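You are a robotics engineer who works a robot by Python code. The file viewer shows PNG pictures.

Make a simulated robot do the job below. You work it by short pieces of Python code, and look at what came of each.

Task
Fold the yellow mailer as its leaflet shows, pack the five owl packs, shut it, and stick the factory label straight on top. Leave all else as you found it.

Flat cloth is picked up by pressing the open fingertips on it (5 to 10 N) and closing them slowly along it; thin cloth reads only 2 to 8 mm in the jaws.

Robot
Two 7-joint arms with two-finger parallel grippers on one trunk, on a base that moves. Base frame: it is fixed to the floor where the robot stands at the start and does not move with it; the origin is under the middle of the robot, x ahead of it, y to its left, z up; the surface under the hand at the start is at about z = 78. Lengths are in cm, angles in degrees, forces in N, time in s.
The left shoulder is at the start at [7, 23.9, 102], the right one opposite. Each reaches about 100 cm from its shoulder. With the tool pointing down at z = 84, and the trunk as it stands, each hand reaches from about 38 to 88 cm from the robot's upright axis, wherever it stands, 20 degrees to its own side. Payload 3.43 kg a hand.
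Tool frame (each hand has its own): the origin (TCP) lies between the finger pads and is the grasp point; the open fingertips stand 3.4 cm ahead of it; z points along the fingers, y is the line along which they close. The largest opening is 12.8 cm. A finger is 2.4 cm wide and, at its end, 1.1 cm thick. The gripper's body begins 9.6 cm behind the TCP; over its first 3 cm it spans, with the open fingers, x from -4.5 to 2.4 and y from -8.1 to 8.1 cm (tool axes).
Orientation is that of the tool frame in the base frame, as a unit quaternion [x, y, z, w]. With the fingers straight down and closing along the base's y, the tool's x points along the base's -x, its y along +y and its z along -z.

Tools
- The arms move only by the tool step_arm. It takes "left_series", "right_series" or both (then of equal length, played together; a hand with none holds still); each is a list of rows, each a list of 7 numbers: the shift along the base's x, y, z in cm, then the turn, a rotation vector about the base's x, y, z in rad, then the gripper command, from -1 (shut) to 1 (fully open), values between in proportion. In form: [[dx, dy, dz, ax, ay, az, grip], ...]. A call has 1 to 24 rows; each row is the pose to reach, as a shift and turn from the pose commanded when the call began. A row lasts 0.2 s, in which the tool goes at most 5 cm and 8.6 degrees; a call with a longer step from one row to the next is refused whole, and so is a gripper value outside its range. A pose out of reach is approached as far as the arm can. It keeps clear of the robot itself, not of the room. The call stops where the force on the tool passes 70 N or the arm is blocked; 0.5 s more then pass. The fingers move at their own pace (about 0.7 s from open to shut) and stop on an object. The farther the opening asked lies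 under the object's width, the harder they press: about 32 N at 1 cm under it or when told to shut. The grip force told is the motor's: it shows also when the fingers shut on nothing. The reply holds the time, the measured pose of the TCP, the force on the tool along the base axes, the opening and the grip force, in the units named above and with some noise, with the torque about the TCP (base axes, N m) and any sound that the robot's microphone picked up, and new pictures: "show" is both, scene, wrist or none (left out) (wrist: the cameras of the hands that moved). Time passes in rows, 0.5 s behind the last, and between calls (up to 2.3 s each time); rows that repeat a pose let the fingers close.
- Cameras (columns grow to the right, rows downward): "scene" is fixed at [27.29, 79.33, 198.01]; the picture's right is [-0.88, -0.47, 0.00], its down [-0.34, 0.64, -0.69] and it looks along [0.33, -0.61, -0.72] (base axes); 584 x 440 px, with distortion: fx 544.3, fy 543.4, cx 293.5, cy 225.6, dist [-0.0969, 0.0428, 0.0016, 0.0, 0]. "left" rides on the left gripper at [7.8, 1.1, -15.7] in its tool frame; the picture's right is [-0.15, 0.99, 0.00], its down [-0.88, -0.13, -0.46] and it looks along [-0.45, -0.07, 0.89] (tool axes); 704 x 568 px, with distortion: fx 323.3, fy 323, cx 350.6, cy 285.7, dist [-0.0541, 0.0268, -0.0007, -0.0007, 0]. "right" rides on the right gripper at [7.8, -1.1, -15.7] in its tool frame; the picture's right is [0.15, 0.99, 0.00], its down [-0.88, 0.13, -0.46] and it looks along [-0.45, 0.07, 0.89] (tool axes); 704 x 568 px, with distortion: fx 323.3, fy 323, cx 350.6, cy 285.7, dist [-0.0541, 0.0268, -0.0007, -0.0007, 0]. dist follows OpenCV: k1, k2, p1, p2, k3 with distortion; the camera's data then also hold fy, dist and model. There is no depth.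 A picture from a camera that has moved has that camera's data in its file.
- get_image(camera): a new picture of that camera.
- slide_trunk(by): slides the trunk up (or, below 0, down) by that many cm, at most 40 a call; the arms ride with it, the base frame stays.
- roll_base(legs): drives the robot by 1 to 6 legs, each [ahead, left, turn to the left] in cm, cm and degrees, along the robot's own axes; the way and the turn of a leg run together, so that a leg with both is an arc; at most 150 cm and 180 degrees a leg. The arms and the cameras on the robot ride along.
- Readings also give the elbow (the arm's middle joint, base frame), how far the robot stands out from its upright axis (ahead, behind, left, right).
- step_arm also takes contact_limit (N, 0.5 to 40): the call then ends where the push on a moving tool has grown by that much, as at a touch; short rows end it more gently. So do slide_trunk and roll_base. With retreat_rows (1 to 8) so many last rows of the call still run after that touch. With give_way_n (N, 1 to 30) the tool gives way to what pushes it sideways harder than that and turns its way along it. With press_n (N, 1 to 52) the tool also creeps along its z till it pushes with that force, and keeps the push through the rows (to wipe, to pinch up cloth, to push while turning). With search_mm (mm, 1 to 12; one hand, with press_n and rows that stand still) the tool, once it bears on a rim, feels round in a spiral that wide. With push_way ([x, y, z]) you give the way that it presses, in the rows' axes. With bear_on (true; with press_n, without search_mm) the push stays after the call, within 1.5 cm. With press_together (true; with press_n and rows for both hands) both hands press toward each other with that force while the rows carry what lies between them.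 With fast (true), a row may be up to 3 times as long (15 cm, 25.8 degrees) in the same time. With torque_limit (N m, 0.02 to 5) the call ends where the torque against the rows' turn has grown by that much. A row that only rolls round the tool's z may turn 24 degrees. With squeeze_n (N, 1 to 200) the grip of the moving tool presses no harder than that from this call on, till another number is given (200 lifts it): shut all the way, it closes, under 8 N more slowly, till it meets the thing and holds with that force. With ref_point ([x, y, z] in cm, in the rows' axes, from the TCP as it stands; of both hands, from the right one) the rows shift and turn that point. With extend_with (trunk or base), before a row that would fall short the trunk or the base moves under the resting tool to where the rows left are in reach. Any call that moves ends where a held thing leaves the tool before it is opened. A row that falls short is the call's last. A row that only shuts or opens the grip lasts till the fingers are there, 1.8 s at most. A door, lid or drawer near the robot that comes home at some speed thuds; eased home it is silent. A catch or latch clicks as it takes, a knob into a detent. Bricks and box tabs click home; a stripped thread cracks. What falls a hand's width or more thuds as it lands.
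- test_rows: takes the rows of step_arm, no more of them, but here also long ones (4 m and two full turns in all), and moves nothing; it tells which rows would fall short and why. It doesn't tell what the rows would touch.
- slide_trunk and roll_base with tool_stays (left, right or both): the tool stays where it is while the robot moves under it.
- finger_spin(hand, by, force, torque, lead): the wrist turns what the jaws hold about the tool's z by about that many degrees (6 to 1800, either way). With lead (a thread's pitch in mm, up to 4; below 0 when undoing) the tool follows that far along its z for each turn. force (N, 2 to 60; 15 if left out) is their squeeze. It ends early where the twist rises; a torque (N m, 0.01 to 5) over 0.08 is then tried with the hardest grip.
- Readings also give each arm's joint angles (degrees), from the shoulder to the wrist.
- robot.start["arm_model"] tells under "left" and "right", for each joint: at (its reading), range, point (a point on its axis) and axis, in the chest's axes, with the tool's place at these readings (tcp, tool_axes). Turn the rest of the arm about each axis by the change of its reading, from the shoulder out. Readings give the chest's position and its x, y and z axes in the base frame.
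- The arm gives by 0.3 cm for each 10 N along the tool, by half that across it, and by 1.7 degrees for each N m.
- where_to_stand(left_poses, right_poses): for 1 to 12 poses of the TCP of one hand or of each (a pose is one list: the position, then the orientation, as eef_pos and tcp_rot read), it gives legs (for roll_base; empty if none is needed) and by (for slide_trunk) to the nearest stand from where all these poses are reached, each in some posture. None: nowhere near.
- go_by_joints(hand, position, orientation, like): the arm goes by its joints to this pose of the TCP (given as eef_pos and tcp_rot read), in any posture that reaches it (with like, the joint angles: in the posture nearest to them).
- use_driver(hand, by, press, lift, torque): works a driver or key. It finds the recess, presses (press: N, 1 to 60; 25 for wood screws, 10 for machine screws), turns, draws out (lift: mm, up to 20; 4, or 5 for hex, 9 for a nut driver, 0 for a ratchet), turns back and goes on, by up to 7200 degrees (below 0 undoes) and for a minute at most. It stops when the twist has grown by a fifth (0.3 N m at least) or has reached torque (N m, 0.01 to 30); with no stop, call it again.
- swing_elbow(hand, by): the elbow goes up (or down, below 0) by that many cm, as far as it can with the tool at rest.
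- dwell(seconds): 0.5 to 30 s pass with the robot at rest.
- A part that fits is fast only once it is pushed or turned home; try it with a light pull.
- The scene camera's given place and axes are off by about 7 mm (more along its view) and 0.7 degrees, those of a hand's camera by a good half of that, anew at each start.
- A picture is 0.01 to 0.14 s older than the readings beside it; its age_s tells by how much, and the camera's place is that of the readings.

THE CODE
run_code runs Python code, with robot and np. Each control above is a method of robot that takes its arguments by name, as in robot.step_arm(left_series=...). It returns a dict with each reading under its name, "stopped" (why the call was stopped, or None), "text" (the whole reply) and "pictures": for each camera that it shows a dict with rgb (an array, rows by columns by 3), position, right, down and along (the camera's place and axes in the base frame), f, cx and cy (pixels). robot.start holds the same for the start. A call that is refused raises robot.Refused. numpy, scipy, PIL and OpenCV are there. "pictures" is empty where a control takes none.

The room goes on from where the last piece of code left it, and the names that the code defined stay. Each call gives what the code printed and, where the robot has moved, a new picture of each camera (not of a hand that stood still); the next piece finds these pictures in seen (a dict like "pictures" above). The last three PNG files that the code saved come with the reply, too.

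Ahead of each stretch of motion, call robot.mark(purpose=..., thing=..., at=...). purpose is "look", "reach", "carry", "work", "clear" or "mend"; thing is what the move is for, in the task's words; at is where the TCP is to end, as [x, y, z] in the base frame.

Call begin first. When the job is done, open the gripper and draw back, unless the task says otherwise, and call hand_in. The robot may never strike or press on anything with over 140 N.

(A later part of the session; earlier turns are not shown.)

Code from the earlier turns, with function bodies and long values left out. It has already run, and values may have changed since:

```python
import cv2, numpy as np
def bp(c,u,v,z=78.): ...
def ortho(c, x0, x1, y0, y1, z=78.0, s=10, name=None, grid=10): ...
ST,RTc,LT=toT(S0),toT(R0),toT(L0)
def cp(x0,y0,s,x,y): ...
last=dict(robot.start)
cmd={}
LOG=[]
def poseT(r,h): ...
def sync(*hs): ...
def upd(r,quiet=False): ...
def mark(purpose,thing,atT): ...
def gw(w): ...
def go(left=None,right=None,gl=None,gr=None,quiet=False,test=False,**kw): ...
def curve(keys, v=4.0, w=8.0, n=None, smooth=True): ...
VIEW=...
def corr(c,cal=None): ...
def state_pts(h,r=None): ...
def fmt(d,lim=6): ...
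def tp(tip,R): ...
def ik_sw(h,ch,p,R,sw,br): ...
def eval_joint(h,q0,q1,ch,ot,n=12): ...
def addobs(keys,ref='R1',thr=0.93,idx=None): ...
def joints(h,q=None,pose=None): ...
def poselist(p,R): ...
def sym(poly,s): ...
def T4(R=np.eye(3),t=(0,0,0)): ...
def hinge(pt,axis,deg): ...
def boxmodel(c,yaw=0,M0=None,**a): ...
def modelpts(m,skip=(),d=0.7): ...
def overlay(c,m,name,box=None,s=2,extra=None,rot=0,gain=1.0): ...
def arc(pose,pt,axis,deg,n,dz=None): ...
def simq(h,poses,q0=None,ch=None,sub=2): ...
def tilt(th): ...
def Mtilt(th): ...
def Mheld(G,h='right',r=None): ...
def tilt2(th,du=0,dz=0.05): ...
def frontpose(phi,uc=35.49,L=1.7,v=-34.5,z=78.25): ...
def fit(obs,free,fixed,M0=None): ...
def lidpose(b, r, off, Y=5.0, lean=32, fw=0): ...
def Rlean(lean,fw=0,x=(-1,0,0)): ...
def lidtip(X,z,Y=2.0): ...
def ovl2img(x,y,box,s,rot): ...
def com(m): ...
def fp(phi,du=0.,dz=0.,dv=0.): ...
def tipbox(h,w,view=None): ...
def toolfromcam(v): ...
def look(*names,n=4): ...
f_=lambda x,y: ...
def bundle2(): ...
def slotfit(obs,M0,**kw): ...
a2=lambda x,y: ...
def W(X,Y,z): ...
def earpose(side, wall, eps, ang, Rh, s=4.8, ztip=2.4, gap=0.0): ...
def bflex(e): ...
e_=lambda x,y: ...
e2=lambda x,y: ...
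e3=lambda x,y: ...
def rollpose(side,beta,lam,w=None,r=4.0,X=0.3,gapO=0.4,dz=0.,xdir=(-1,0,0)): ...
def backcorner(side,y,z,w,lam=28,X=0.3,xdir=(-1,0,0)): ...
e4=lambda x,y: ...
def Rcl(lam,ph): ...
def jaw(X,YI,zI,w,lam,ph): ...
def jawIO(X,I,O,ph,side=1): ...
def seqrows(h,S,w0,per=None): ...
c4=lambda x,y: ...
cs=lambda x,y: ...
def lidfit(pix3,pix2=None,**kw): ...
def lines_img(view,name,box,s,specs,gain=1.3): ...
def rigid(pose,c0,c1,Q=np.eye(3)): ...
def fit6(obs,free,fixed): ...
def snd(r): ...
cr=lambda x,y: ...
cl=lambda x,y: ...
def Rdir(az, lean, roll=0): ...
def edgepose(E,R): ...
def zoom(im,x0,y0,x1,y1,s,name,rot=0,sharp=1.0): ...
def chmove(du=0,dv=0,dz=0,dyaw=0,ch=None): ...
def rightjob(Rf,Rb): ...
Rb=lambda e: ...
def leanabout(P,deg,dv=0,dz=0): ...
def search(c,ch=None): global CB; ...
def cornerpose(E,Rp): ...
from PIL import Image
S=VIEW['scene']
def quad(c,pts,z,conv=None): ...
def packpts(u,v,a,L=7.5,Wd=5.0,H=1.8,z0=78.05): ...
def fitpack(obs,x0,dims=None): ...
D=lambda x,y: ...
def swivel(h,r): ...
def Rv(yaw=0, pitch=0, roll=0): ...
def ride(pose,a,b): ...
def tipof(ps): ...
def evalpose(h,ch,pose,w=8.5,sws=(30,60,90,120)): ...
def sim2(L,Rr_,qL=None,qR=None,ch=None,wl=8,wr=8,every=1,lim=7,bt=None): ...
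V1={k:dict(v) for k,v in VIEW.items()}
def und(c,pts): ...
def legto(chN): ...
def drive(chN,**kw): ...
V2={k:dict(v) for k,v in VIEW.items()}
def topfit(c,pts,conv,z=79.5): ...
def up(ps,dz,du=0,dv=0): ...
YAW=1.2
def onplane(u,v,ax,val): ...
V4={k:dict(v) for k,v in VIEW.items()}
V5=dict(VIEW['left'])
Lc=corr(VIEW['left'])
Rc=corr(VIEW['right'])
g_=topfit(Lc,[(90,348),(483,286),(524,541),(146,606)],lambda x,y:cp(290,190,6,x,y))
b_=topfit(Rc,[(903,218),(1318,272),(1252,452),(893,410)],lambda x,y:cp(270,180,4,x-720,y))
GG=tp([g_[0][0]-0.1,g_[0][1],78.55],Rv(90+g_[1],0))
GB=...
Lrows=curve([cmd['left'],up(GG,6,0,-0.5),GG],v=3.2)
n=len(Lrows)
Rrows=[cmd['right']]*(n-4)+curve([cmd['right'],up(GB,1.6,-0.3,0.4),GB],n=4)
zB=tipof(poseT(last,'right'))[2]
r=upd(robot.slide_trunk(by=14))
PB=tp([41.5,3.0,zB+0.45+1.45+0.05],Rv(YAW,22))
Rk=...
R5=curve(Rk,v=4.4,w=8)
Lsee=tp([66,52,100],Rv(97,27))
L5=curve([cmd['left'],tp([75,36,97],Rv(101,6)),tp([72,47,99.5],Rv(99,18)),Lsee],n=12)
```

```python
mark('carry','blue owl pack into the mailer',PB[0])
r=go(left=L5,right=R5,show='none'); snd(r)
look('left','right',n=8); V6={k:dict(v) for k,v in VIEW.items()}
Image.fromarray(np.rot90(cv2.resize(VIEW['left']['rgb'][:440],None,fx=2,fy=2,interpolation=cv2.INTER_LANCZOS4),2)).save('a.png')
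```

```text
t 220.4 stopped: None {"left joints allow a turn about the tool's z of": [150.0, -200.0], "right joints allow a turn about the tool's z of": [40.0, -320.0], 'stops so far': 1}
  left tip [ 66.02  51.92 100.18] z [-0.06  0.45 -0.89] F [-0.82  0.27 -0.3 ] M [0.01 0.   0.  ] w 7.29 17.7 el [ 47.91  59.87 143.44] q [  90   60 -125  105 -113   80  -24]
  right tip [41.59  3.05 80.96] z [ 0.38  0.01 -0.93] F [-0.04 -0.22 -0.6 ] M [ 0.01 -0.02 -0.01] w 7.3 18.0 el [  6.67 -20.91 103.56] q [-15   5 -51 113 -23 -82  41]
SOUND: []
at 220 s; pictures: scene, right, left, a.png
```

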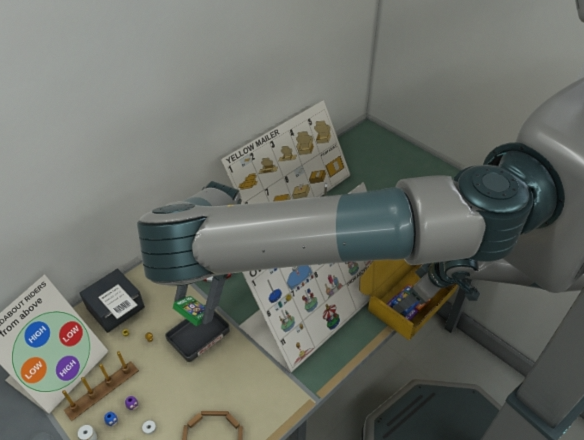

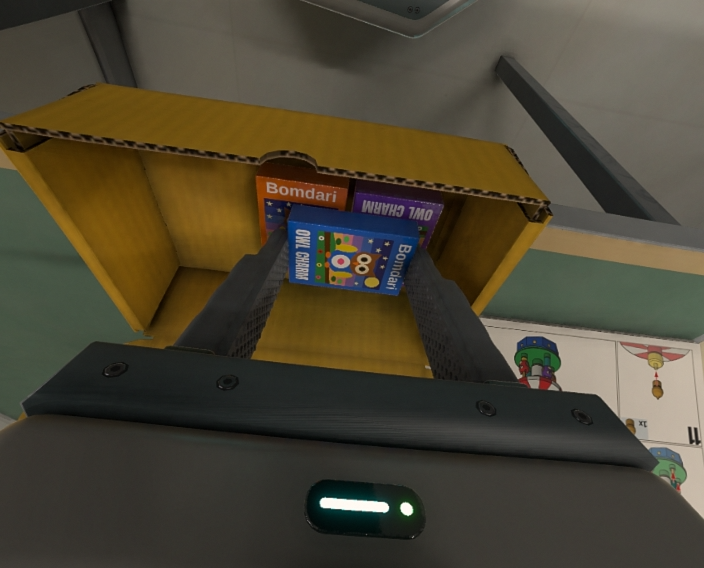

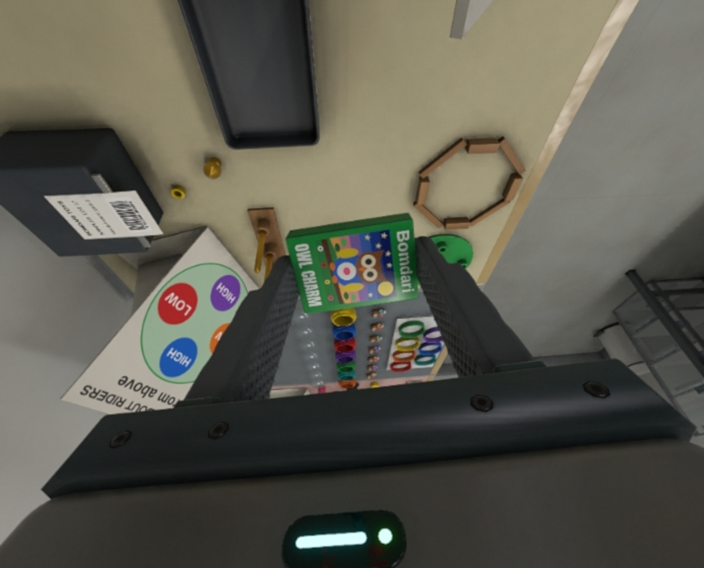

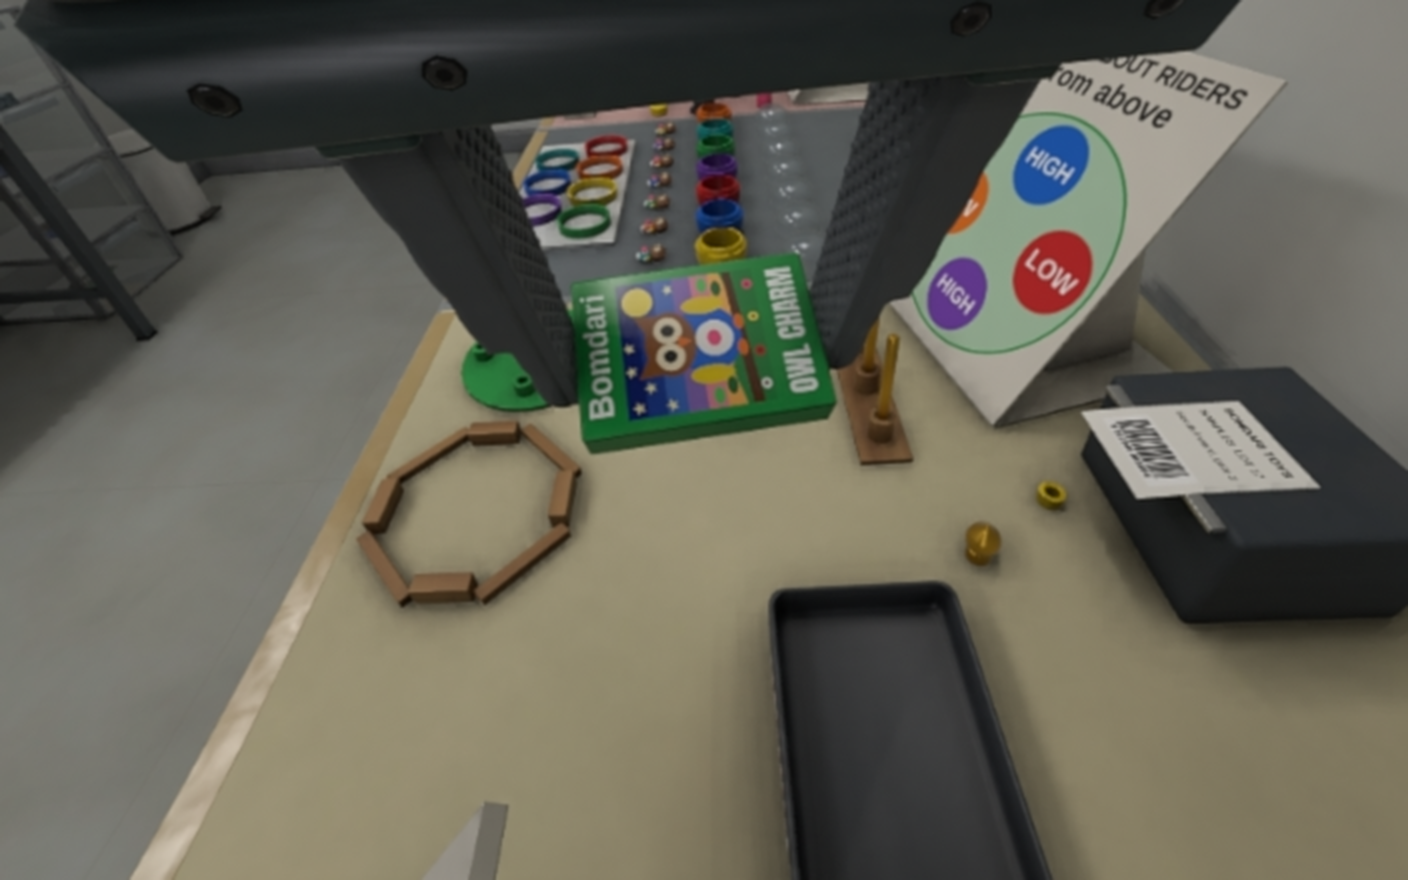

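```python
ims=[]
for c in [corr(dict(LT,name='left')),corr(V2['left']),corr(V6['left']),corr(S)]:
    ims.append(ortho(c,36,108,38,140,z=78.5,s=6.5))
Image.fromarray(np.vstack([np.hstack(ims[:2]),np.hstack(ims[2:])])).save('a.png')
zoom(V6['left']['rgb'],260,295,470,400,6,'b.png',rot=2,sharp=0.8)
```

```text
at 220 s; pictures: a.png, b.png
```

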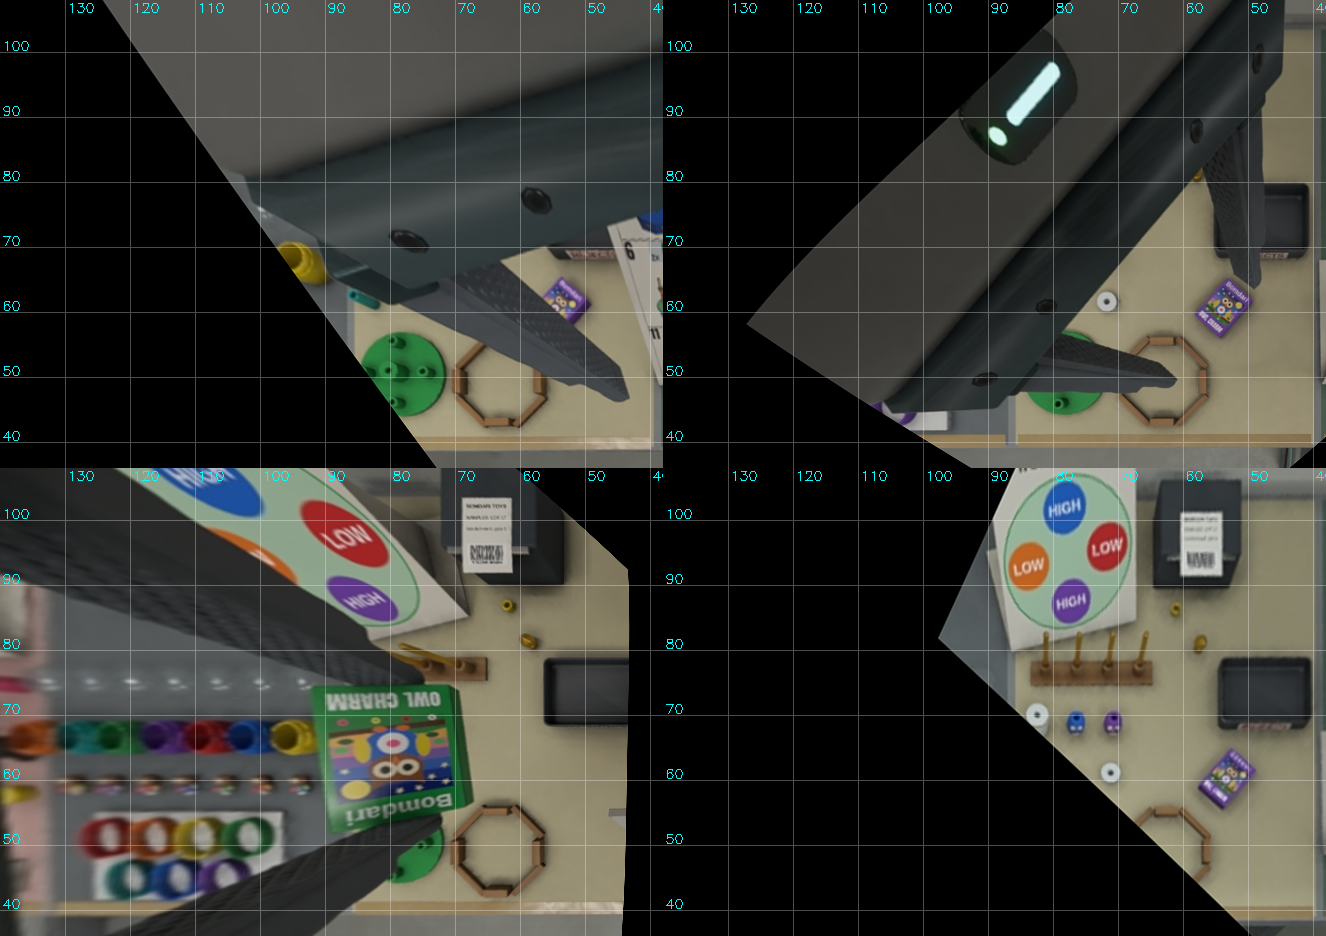

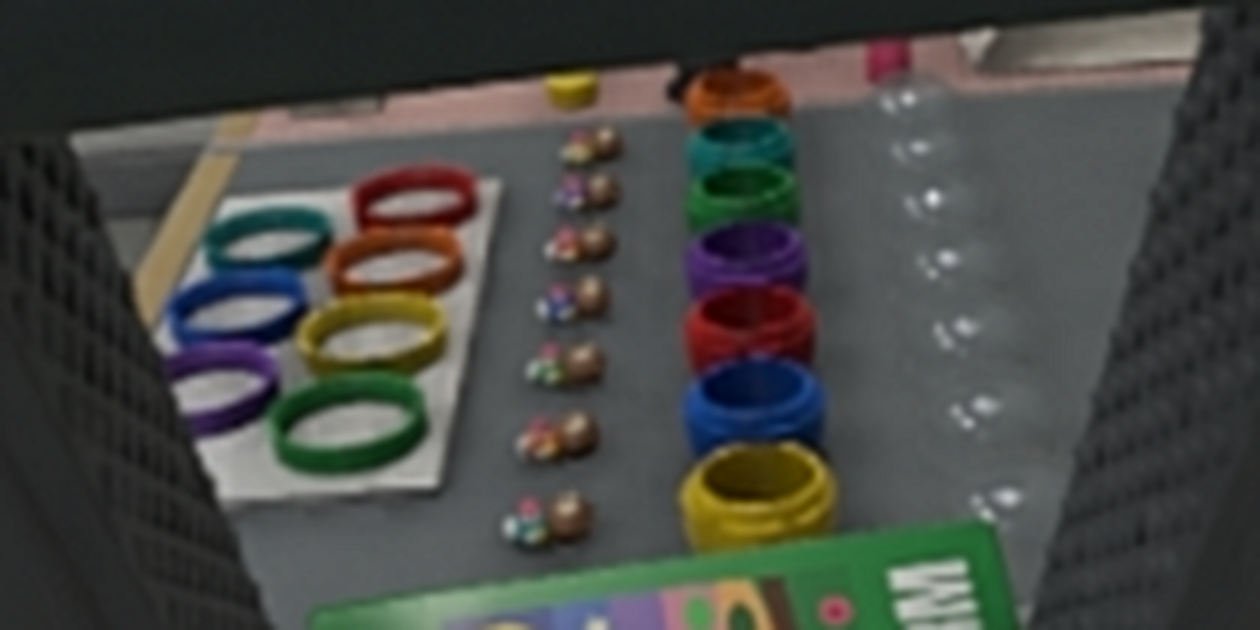

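```python
mask=np.ones((568,704),np.uint8)
cv2.fillPoly(mask,[np.array([(0,540),(45,490),(102,412),(180,400),(240,295),(287,255),(287,230),(412,214),(420,236),(460,262),(545,365),(622,358),(700,432),(704,450),(704,568),(0,568)])],0)
cv2.fillPoly(mask,[np.array([(304,316),(420,302),(458,376),(268,396)])],1)
c0=corr(V6['left']); p0,R0=poseT(last,'left')
def camat(pose,c0=c0,p0=p0,R0=R0):
    Q=pose[1]@R0.T; d=dict(c0); d['position']=pose[0]+Q@(c0['position']-p0)
    for k in ('right','down','along'): d[k]=Q@c0[k]
    return d
def cover(pose,name=None):
    d=camat(pose); d['rgb']=np.dstack([mask*255]*3); return ortho(d,36,108,70,230,z=78.5,s=3,grid=20)
ims=[cover(tp(t,Rv(y,pi))) for t,y,pi in [([52,52,102],70,35),([50,50,104],90,45),([50,50,104],110,45),([50,52,104],85,62),([52,52,106],120,55),([48,50,104],60,50)]]
Image.fromarray(np.vstack([np.hstack(ims[:2]),np.hstack(ims[2:4]),np.hstack(ims[4:])])).save('a.png')
```

```text
at 220 s; pictures: a.png
```

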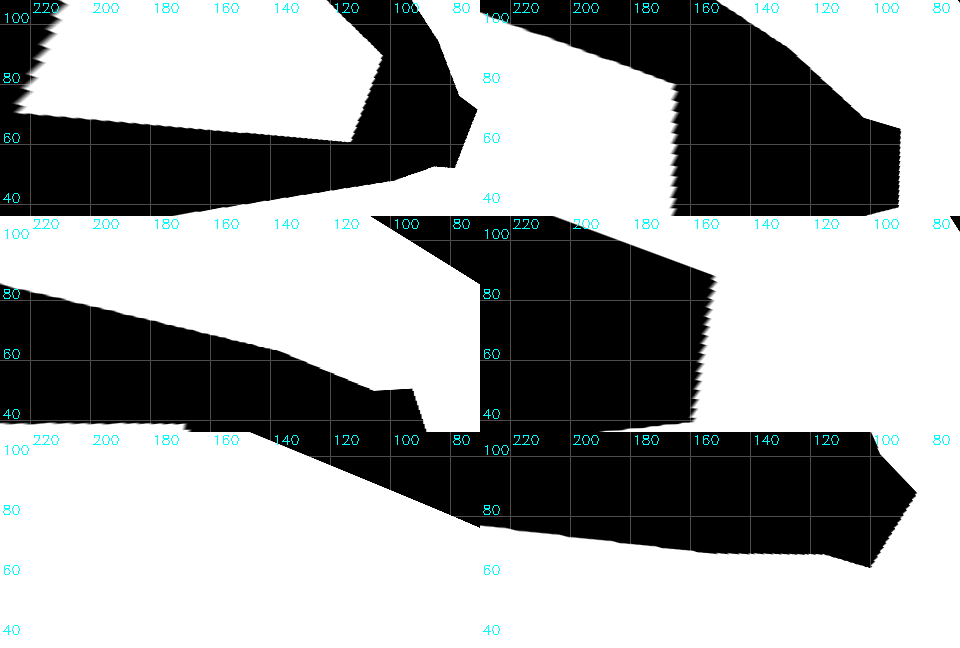

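```python
sync()
PB=tp([41.55,3.03,zB+0.45+1.45+0.03],Rv(YAW,22))
Rwait=tp([43,-28,90],Rv(0,22))
R6=[PB,PB,PB]+curve([PB,up(PB,5,-0.6,-0.2),tp([41,-2,88],Rv(0,21)),tp([41.5,-15,89],Rv(0,21)),Rwait],v=4.2)
wr=[0,0,8.3]+[8.3]*(len(R6)-3)
Lsee2=tp([46,50,105],Rv(118,48))
L6=curve([cmd['left'],tp([56,53,103],Rv(108,38)),Lsee2],n=9)
qL,qR=sim2(L6,R6,wl=7.5,wr=8.3,every=2)
t=go(left=L6,right=R6,test=True)
if 'every row' in t:
    mark('carry','green owl pack into the mailer',Lsee2[0])
    R6=R6[1:]; wr=wr[1:]
    r=go(left=L6,right=R6,gr=[gw(w) for w in wr],show='none'); snd(r)
    look('left','right','scene',n=8); V7={k:dict(v) for k,v in VIEW.items()}
    Image.fromarray(np.rot90(cv2.resize(VIEW['left']['rgb'][:440],None,fx=2,fy=2,interpolation=cv2.INTER_LANCZOS4),2)).save('a.png')
```

```text
0  L tip [ 64.7  52.2 100.6] el [ 48.  60. 143.] q [  90   60 -125  106 -113   82  -22]  {}
   R tip [41.6  3.  80.5] el [  7. -20. 104.] q [-15   5 -51 112 -23 -82  41]  {'table': 2.0, 'box': 1.6}
   pair 35.6
2  L tip [ 59.7  52.8 102.1] el [ 47.  61. 144.] q [  90   62 -127  112 -113   90  -12]  {}
   R tip [41.6  3.  80.5] el [  7. -20. 104.] q [-15   5 -51 112 -23 -82  41]  {'table': 2.0, 'box': 1.6}
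   pair 34.8
4  L tip [ 54.5  53.  103.3] el [ 47.  61. 143.] q [  90   62 -128  118 -112   97   -2]  {}
   R tip [40.9  2.1 86.5] el [  7. -20. 104.] q [-15   4 -51 122 -24 -92  38]  {'box': 3.4}
   pair 31.4
6  L tip [ 49.6  51.7 104.4] el [ 48.  61. 143.] q [  88   61 -128  123 -108  102    9]  {}
   R tip [41.1 -5.7 88.4] el [  6. -26. 104.] q [-16  12 -44 131 -16 -95  35]  {'box': 3.5}
   pair 33.6
8  L tip [ 46.  50. 105.] el [ 49.  60. 142.] q [  86   59 -128  126 -104  105   18]  {}
   R tip [ 41.4 -13.8  88.9] el [  5. -33. 106.] q [-17  21 -36 136  -6 -92  34]  {'box': 4.0}
   pair 37.9
10  R tip [ 42.1 -21.8  89.5] el [  4. -40. 109.] q [-19  31 -26 137   5 -87  34]  {'sill': 4.1, 'box': 6.1}
   pair 39.4
12  R tip [ 43. -28.  90.] el [  4. -45. 113.] q [-21  39 -19 136  14 -80  33]  {'wall': 4.1, 'sill': 2.5}
   pair 40.1
test: every row is in reach
t 224.2 stopped: None {"left joints allow a turn about the tool's z of": [190.0, -150.0], "right joints allow a turn about the tool's z of": [130.0, -290.0], 'stops so far': 1}
  left tip [ 46.    50.   104.96] z [-0.35  0.66 -0.67] F [-0.17  1.2  -0.7 ] M [-0.    0.01 -0.02] w 7.29 17.5 el [ 48.16  59.81 141.25] q [  84   60 -126  126 -105  106   18]
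  right tip [ 42.79 -28.18  89.54] z [ 0.37 -0.   -0.93] F [-0.2  -0.38  0.1 ] M [0.04 0.01 0.02] w 8.3 0.2 el [  3.56 -45.83 112.66] q [-22  39 -19 136  14 -80  34]
SOUND: []
at 224 s; pictures: scene, right, left, a.png
```

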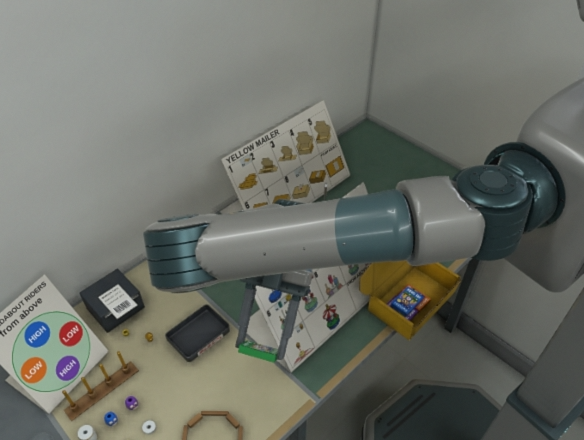

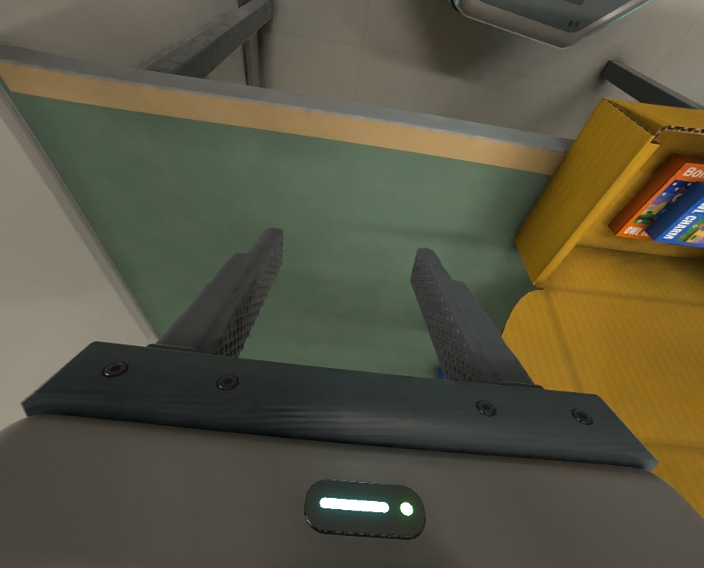

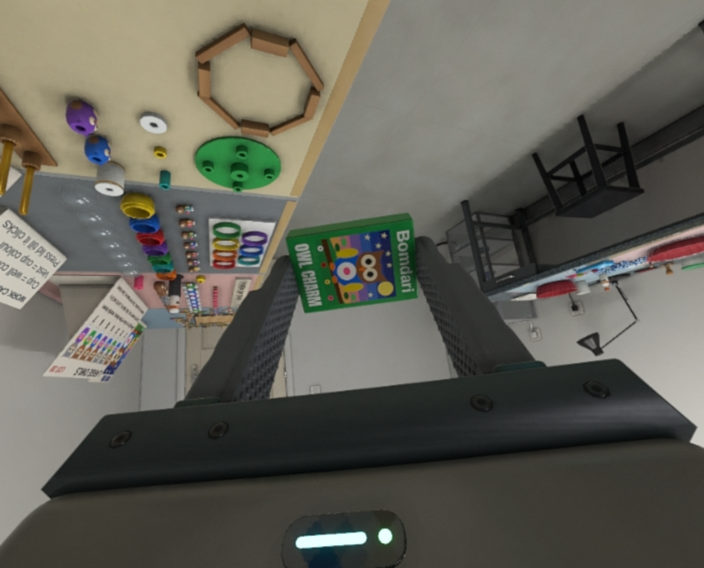

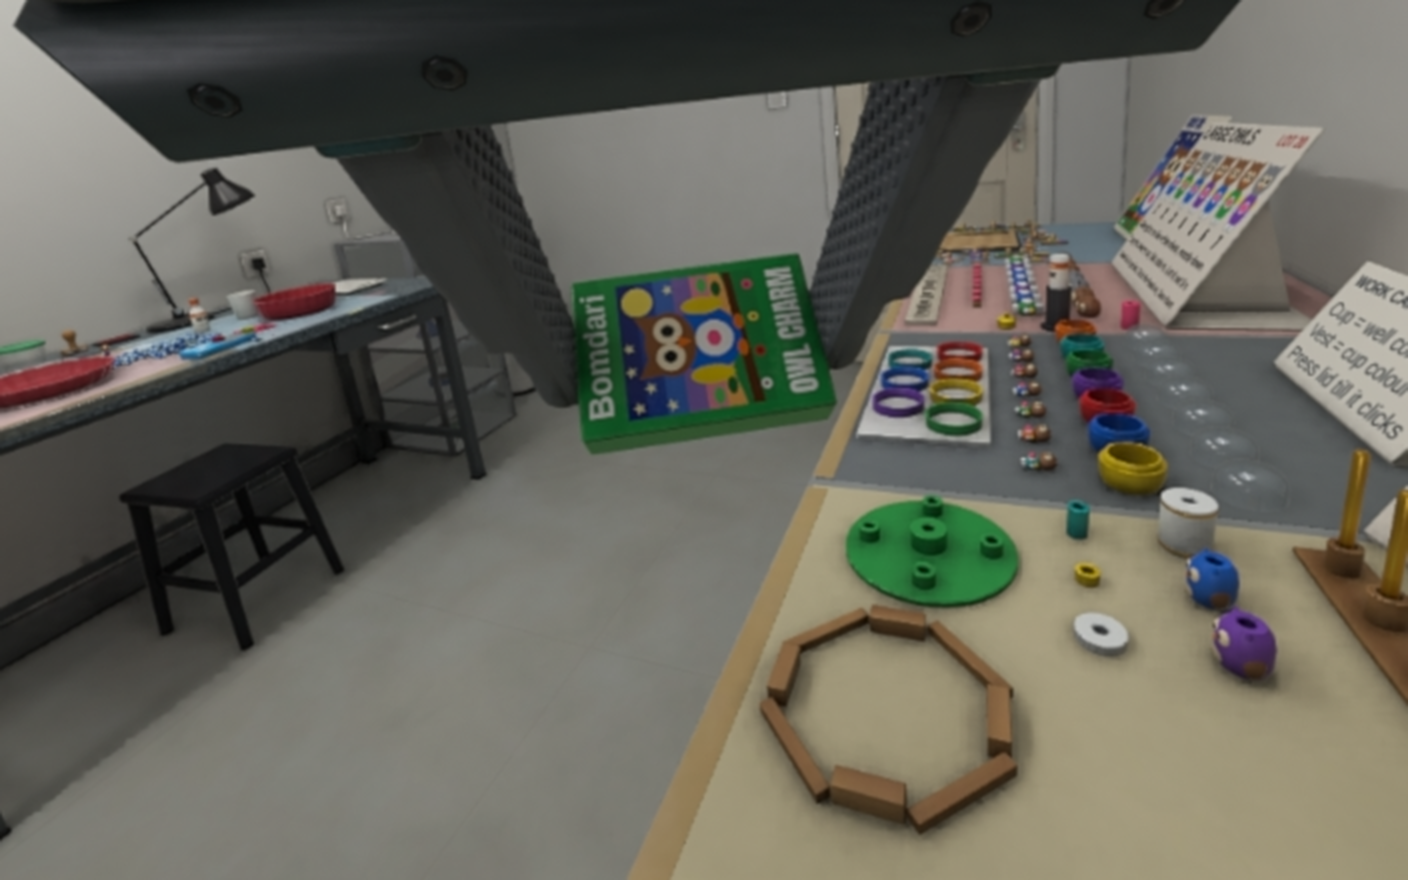

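```python
print([(r['clock'],r['heard']) for r in LOG if 'heard' in r])
look('left',n=30); V7['left']=dict(VIEW['left']); im=VIEW['left']['rgb']
zoom(im,40,255,260,390,6,'a.png',rot=2,sharp=1.0)
zoom(im,480,205,704,320,6,'b.png',rot=2,sharp=1.0)
print([k for k in robot.start])
```

```text
[(144.8, 'click, click'), (179.2, 'click, click')]
['stopped', 'text', 'clock', 'left_eef_pos', 'left_tcp_rot', 'left_contact_force', 'left_moment', 'left_gripper_width', 'left_grip_force', 'left_joint angles', 'left_elbow', 'right_eef_pos', 'right_tcp_rot', 'right_contact_force', 'right_moment', 'right_gripper_width', 'right_grip_force', 'right_joint angles', 'right_elbow', 'trunk travel left (down, up)', 'robot x, y, heading', 'stands out', 'chest position', 'chest axes', 'pictures', 'arm_model']
at 224 s; pictures: a.png, b.png
```

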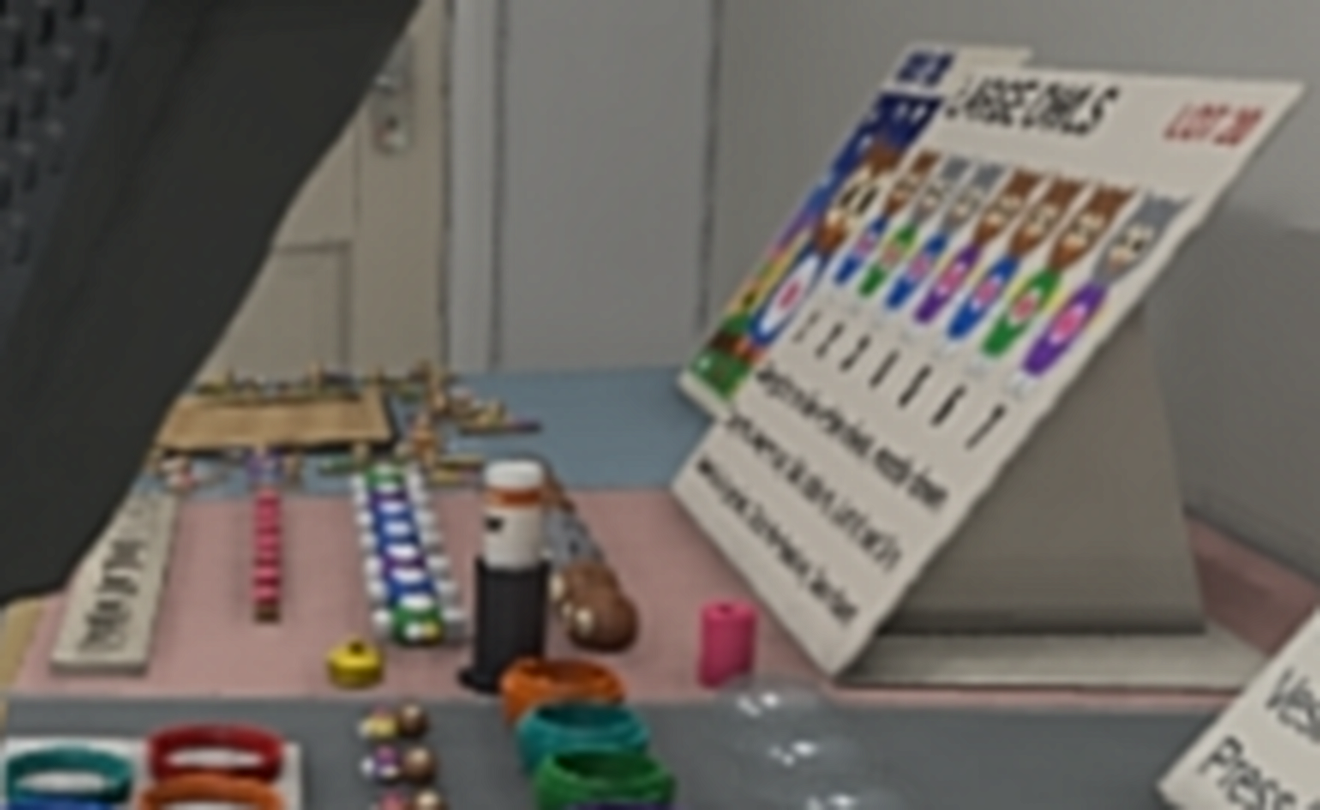

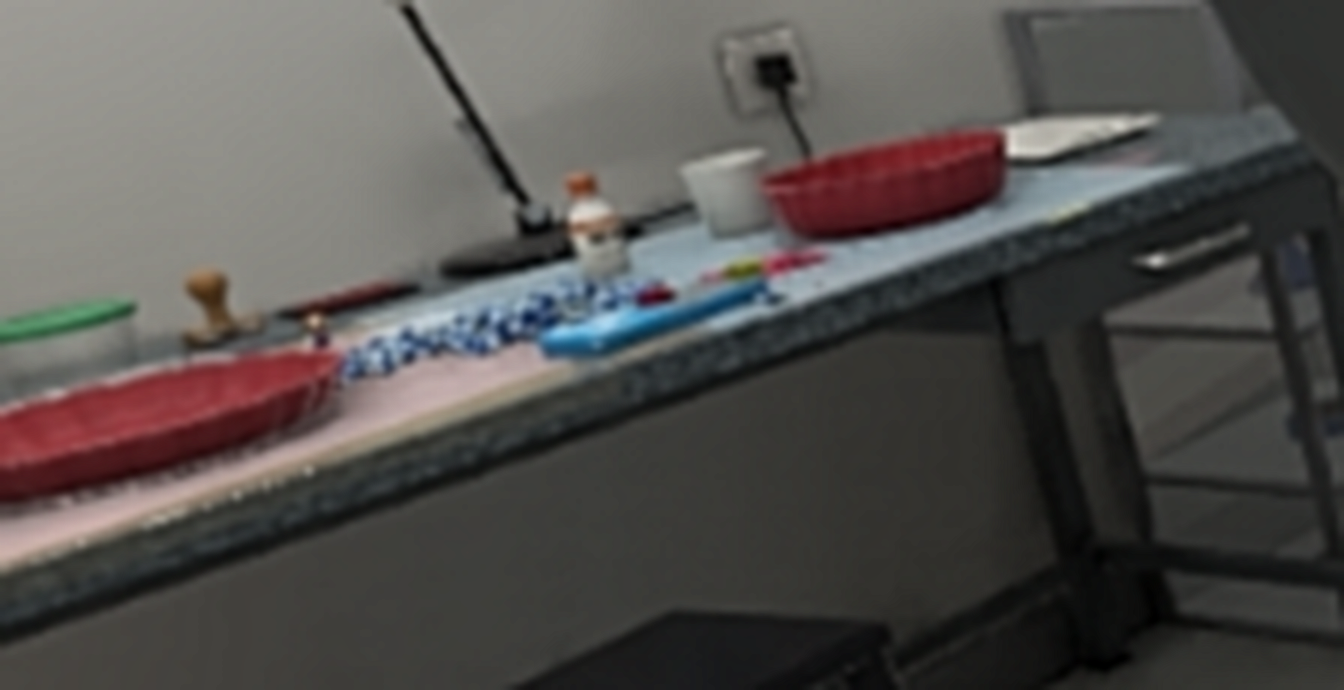

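```python
views=[corr(dict(RTc,name='right')),corr(V1['right']),corr(V2['right']),corr(V4['right']),corr(V5),corr(V7['right'])]
ims=[ortho(c,34,110,-60,44,z=78.3,s=6.3) for c in views]
Image.fromarray(np.vstack([np.hstack(ims[0:2]),np.hstack(ims[2:4])])).save('a.png')
Image.fromarray(np.vstack([np.hstack(ims[4:6]),np.hstack([ortho(corr(V7['scene']),34,110,-60,44,z=78.3,s=6.3),ortho(corr(V2['left']),34,110,-60,44,z=78.3,s=6.3)])])).save('b.png')
```

```text
at 224 s; pictures: a.png, b.png
```

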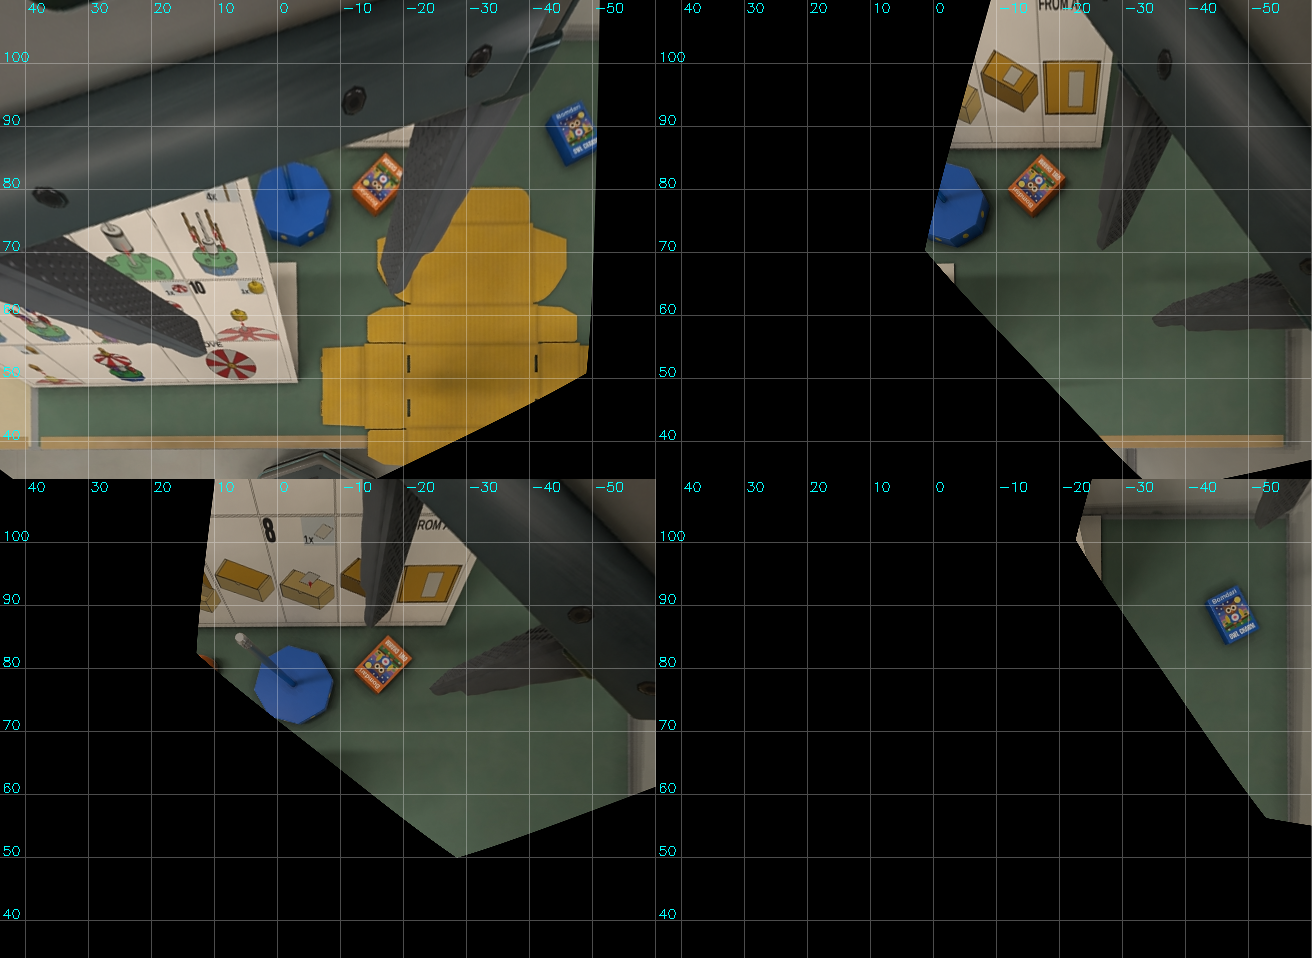

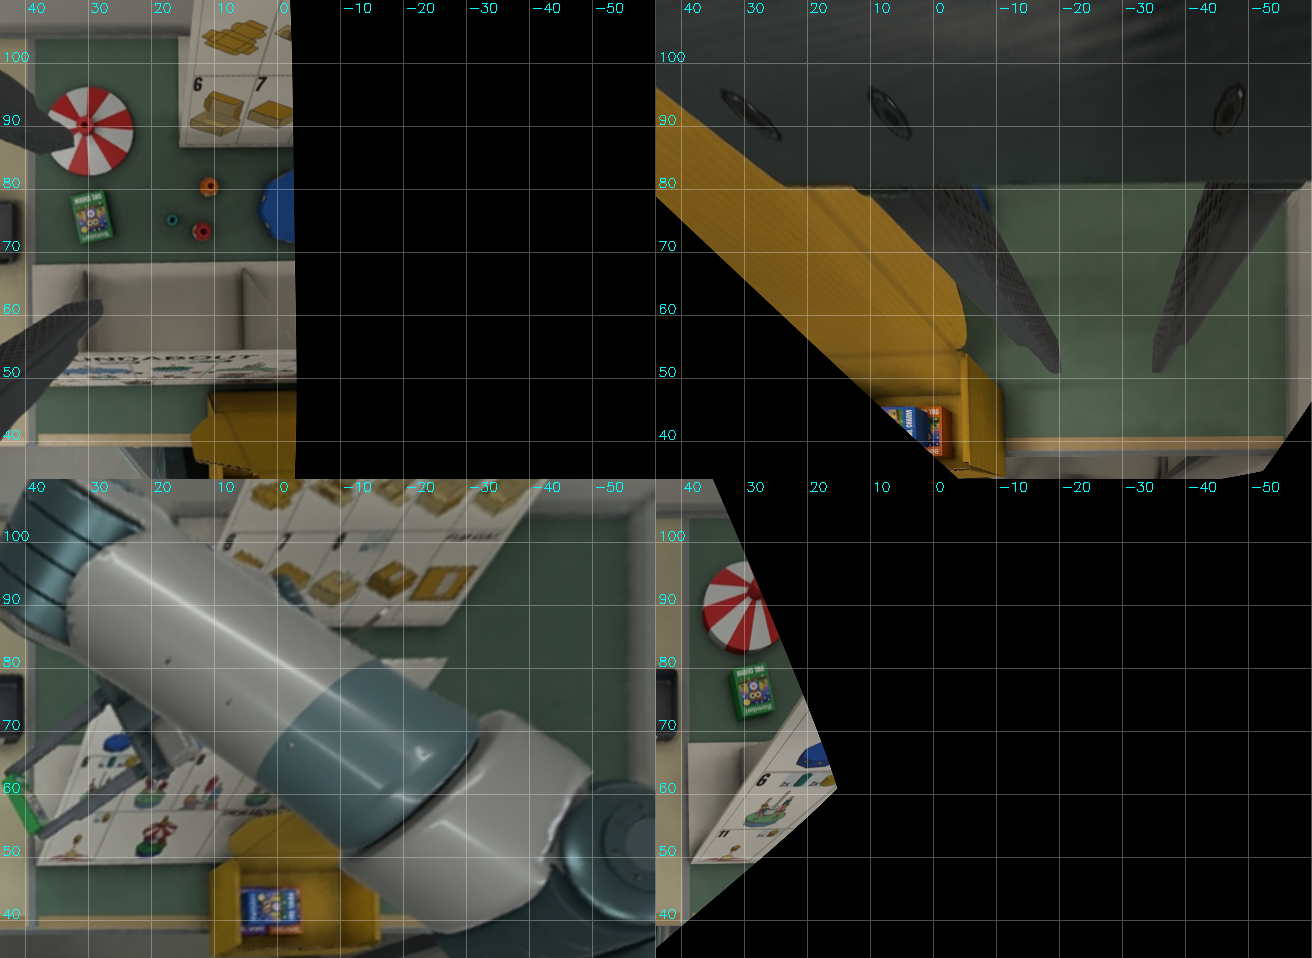

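```python
Lc=corr(V7['left']); F=lambda x,y:(703.5-x/2,439.5-y/2)
for nm,(x,y),z in [('stool leg',(247,648),0),('stool leg',(340,572),0),('stool leg',(165,632),0),('bench leg',(478,475),0),('bench back leg',(365,462),0),('near leg',(3,832),0),('bench end',(440,288),78),('bench edge',(0,435),78),
    ('grey/pink',(885,332),78),('pink/blue',(1110,265),78),('blue end',(1110,223),78),('work card',(1395,460),78),('work card',(1275,362),78),('large owls',(1168,322),78),('large owls',(1112,262),78),('tan/grey',(815,483),78)]:
    print(nm,bp(Lc,*F(x,y),z).round(0))
print(Lc['position'])
ortho(Lc,36,108,84,260,z=78.8,s=7,name='a.png');
```

```text
stool leg [-117.  106.    0.]
stool leg [-120.  136.    0.]
stool leg [-147.  103.    0.]
bench leg [-118.  194.    0.]
bench back leg [-176.  191.    0.]
near leg [-116.   62.    0.]
bench end [-89. 169.  78.]
bench edge [-93.  74.  78.]
grey/pink [ 40. 134.  78.]
pink/blue [ 78. 179.  78.]
blue end [ 86. 229.  78.]
work card [ 88. 100.  78.]
work card [ 87. 125.  78.]
large owls [ 80. 141.  78.]
large owls [ 79. 182.  78.]
tan/grey [39. 87. 78.]
[ 54.06  32.73 111.6 ]
at 224 s; pictures: a.png
```

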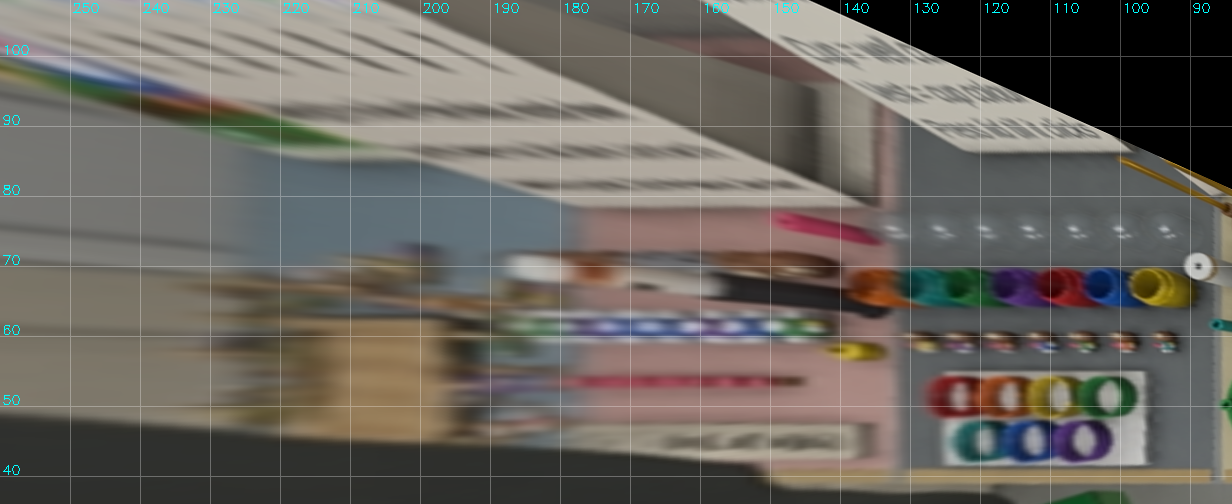

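```python
Lsee3=tp([33,47,116],Rv(186,67))
L7=curve([cmd['left'],Lsee3],w=8)
qL,qR=sim2(L7,None,wl=7.5,every=3)
t=go(left=L7,test=True)
if 'every row' in t:
    mark('look','fifth owl pack',Lsee3[0])
    r=go(left=L7,show='none'); snd(r)
    look('left',n=20); V8=dict(VIEW['left'])
    Image.fromarray(np.rot90(cv2.resize(VIEW['left']['rgb'][:440],None,fx=2,fy=2,interpolation=cv2.INTER_LANCZOS4),2)).save('a.png')
```

```text
0  L tip [ 45.1  49.9 105.7] el [ 48.  60. 141.] q [  84   60 -125  125 -101  106   19]  {}
   pair 40.2
3  L tip [ 40.5  49.1 109.3] el [ 45.  62. 142.] q [  86   65 -123  120  -83  108   28]  {}
   pair 40.7
6  L tip [ 36.3  48.1 112.9] el [ 41.  65. 143.] q [  88   72 -122  117  -68  109   37]  {}
   pair 41.4
9  L tip [ 33.  47. 116.] el [ 35.  68. 144.] q [  89   81 -122  115  -57  109   45]  {}
   pair 42.3
test: every row is in reach
t 226.8 stopped: None {"left joints allow a turn about the tool's z of": [220.0, -130.0], 'stops so far': 1}
  left tip [ 33.03  47.04 115.98] z [-0.92 -0.09 -0.39] F [-0.38  0.2  -0.2 ] M [-0.03  0.05  0.  ] w 7.29 18.0 el [ 34.74  67.56 143.34] q [  89   81 -121  116  -57  109   46]
  right tip [ 42.81 -28.16  89.54] z [ 0.37 -0.   -0.93] F [ 0.27 -1.17 -0.5 ] M [ 0.01  0.   -0.02] w 8.3 0.1 el [  3.64 -45.8  112.84] q [-21  39 -19 136  14 -80  34]
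SOUND: []
at 227 s; pictures: scene, left, a.png
```

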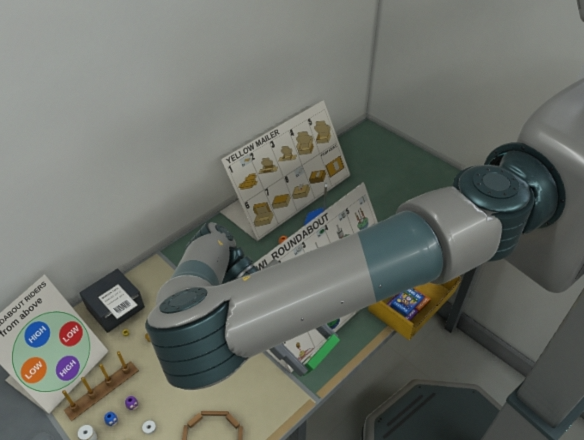

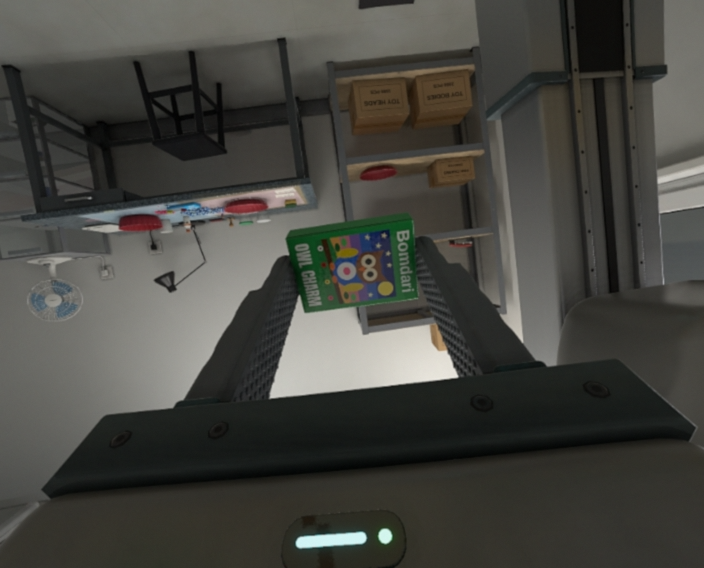

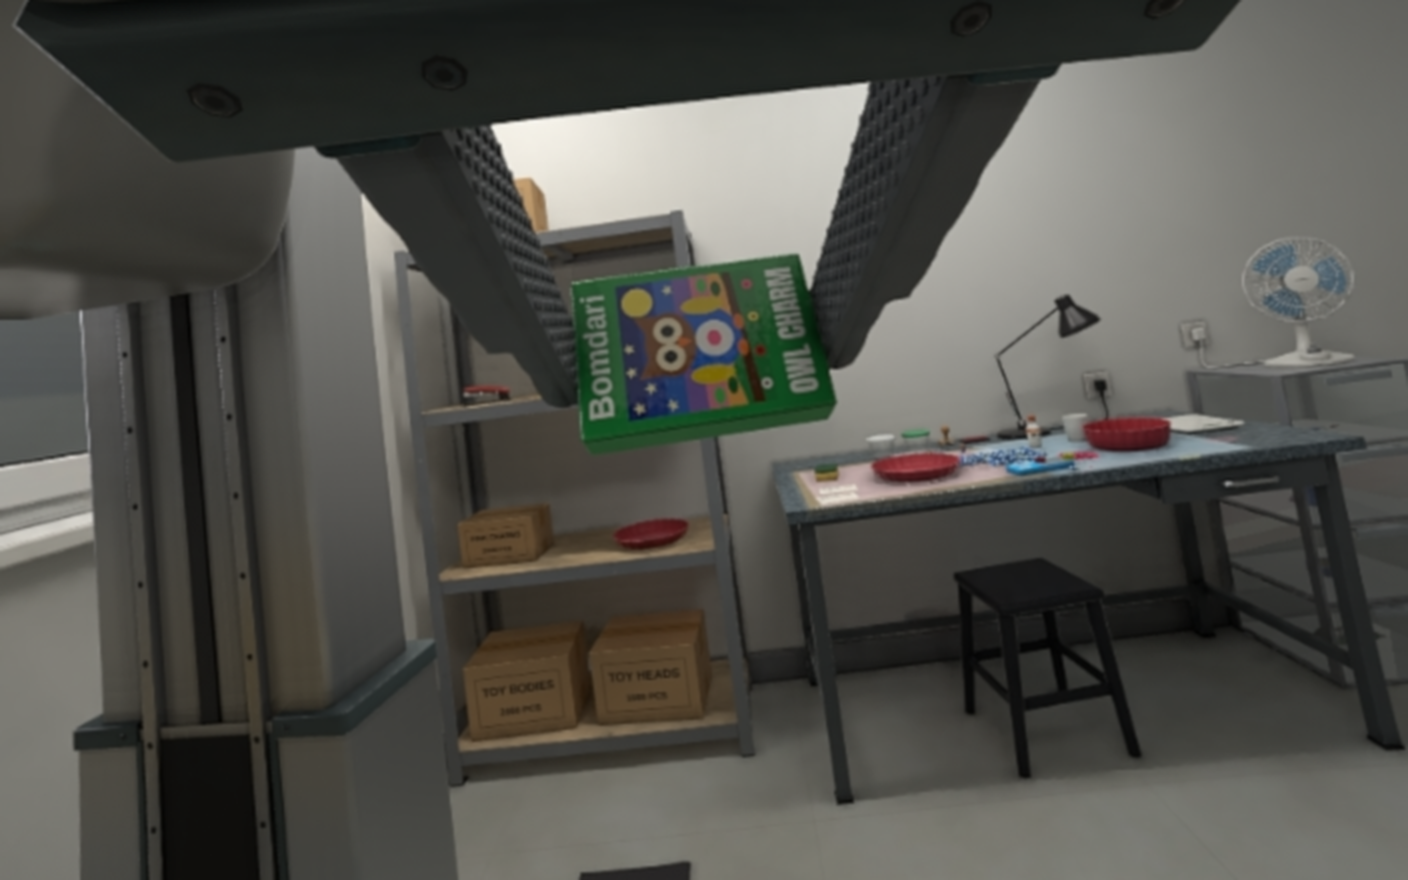

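```python
im=V8['rgb']
zoom(im,200,175,330,245,10,'a.png',rot=2,sharp=1.0)
zoom(im,410,215,510,275,12,'b.png',rot=2,sharp=1.0)
Lc=corr(V8)
for nm,(x,y),z in [('dark thing',(582,874),0),('dark thing',(690,862),0),('shelf leg',(748,755),0),('shelf leg',(458,785),0),('bench leg',(845,802),0),('bench leg',(1385,748),0)]:
    print(nm,bp(Lc,*F(x,y),z).round(0))
print(Lc['position'])
```

```text
dark thing [-100.   -3.    0.]
dark thing [-101.   22.    0.]
shelf leg [-138.   36.    0.]
shelf leg [-138.  -50.    0.]
bench leg [-115.   60.    0.]
bench leg [-115.  191.    0.]
[ 53.24  48.3  115.99]
at 227 s; pictures: a.png, b.png
```

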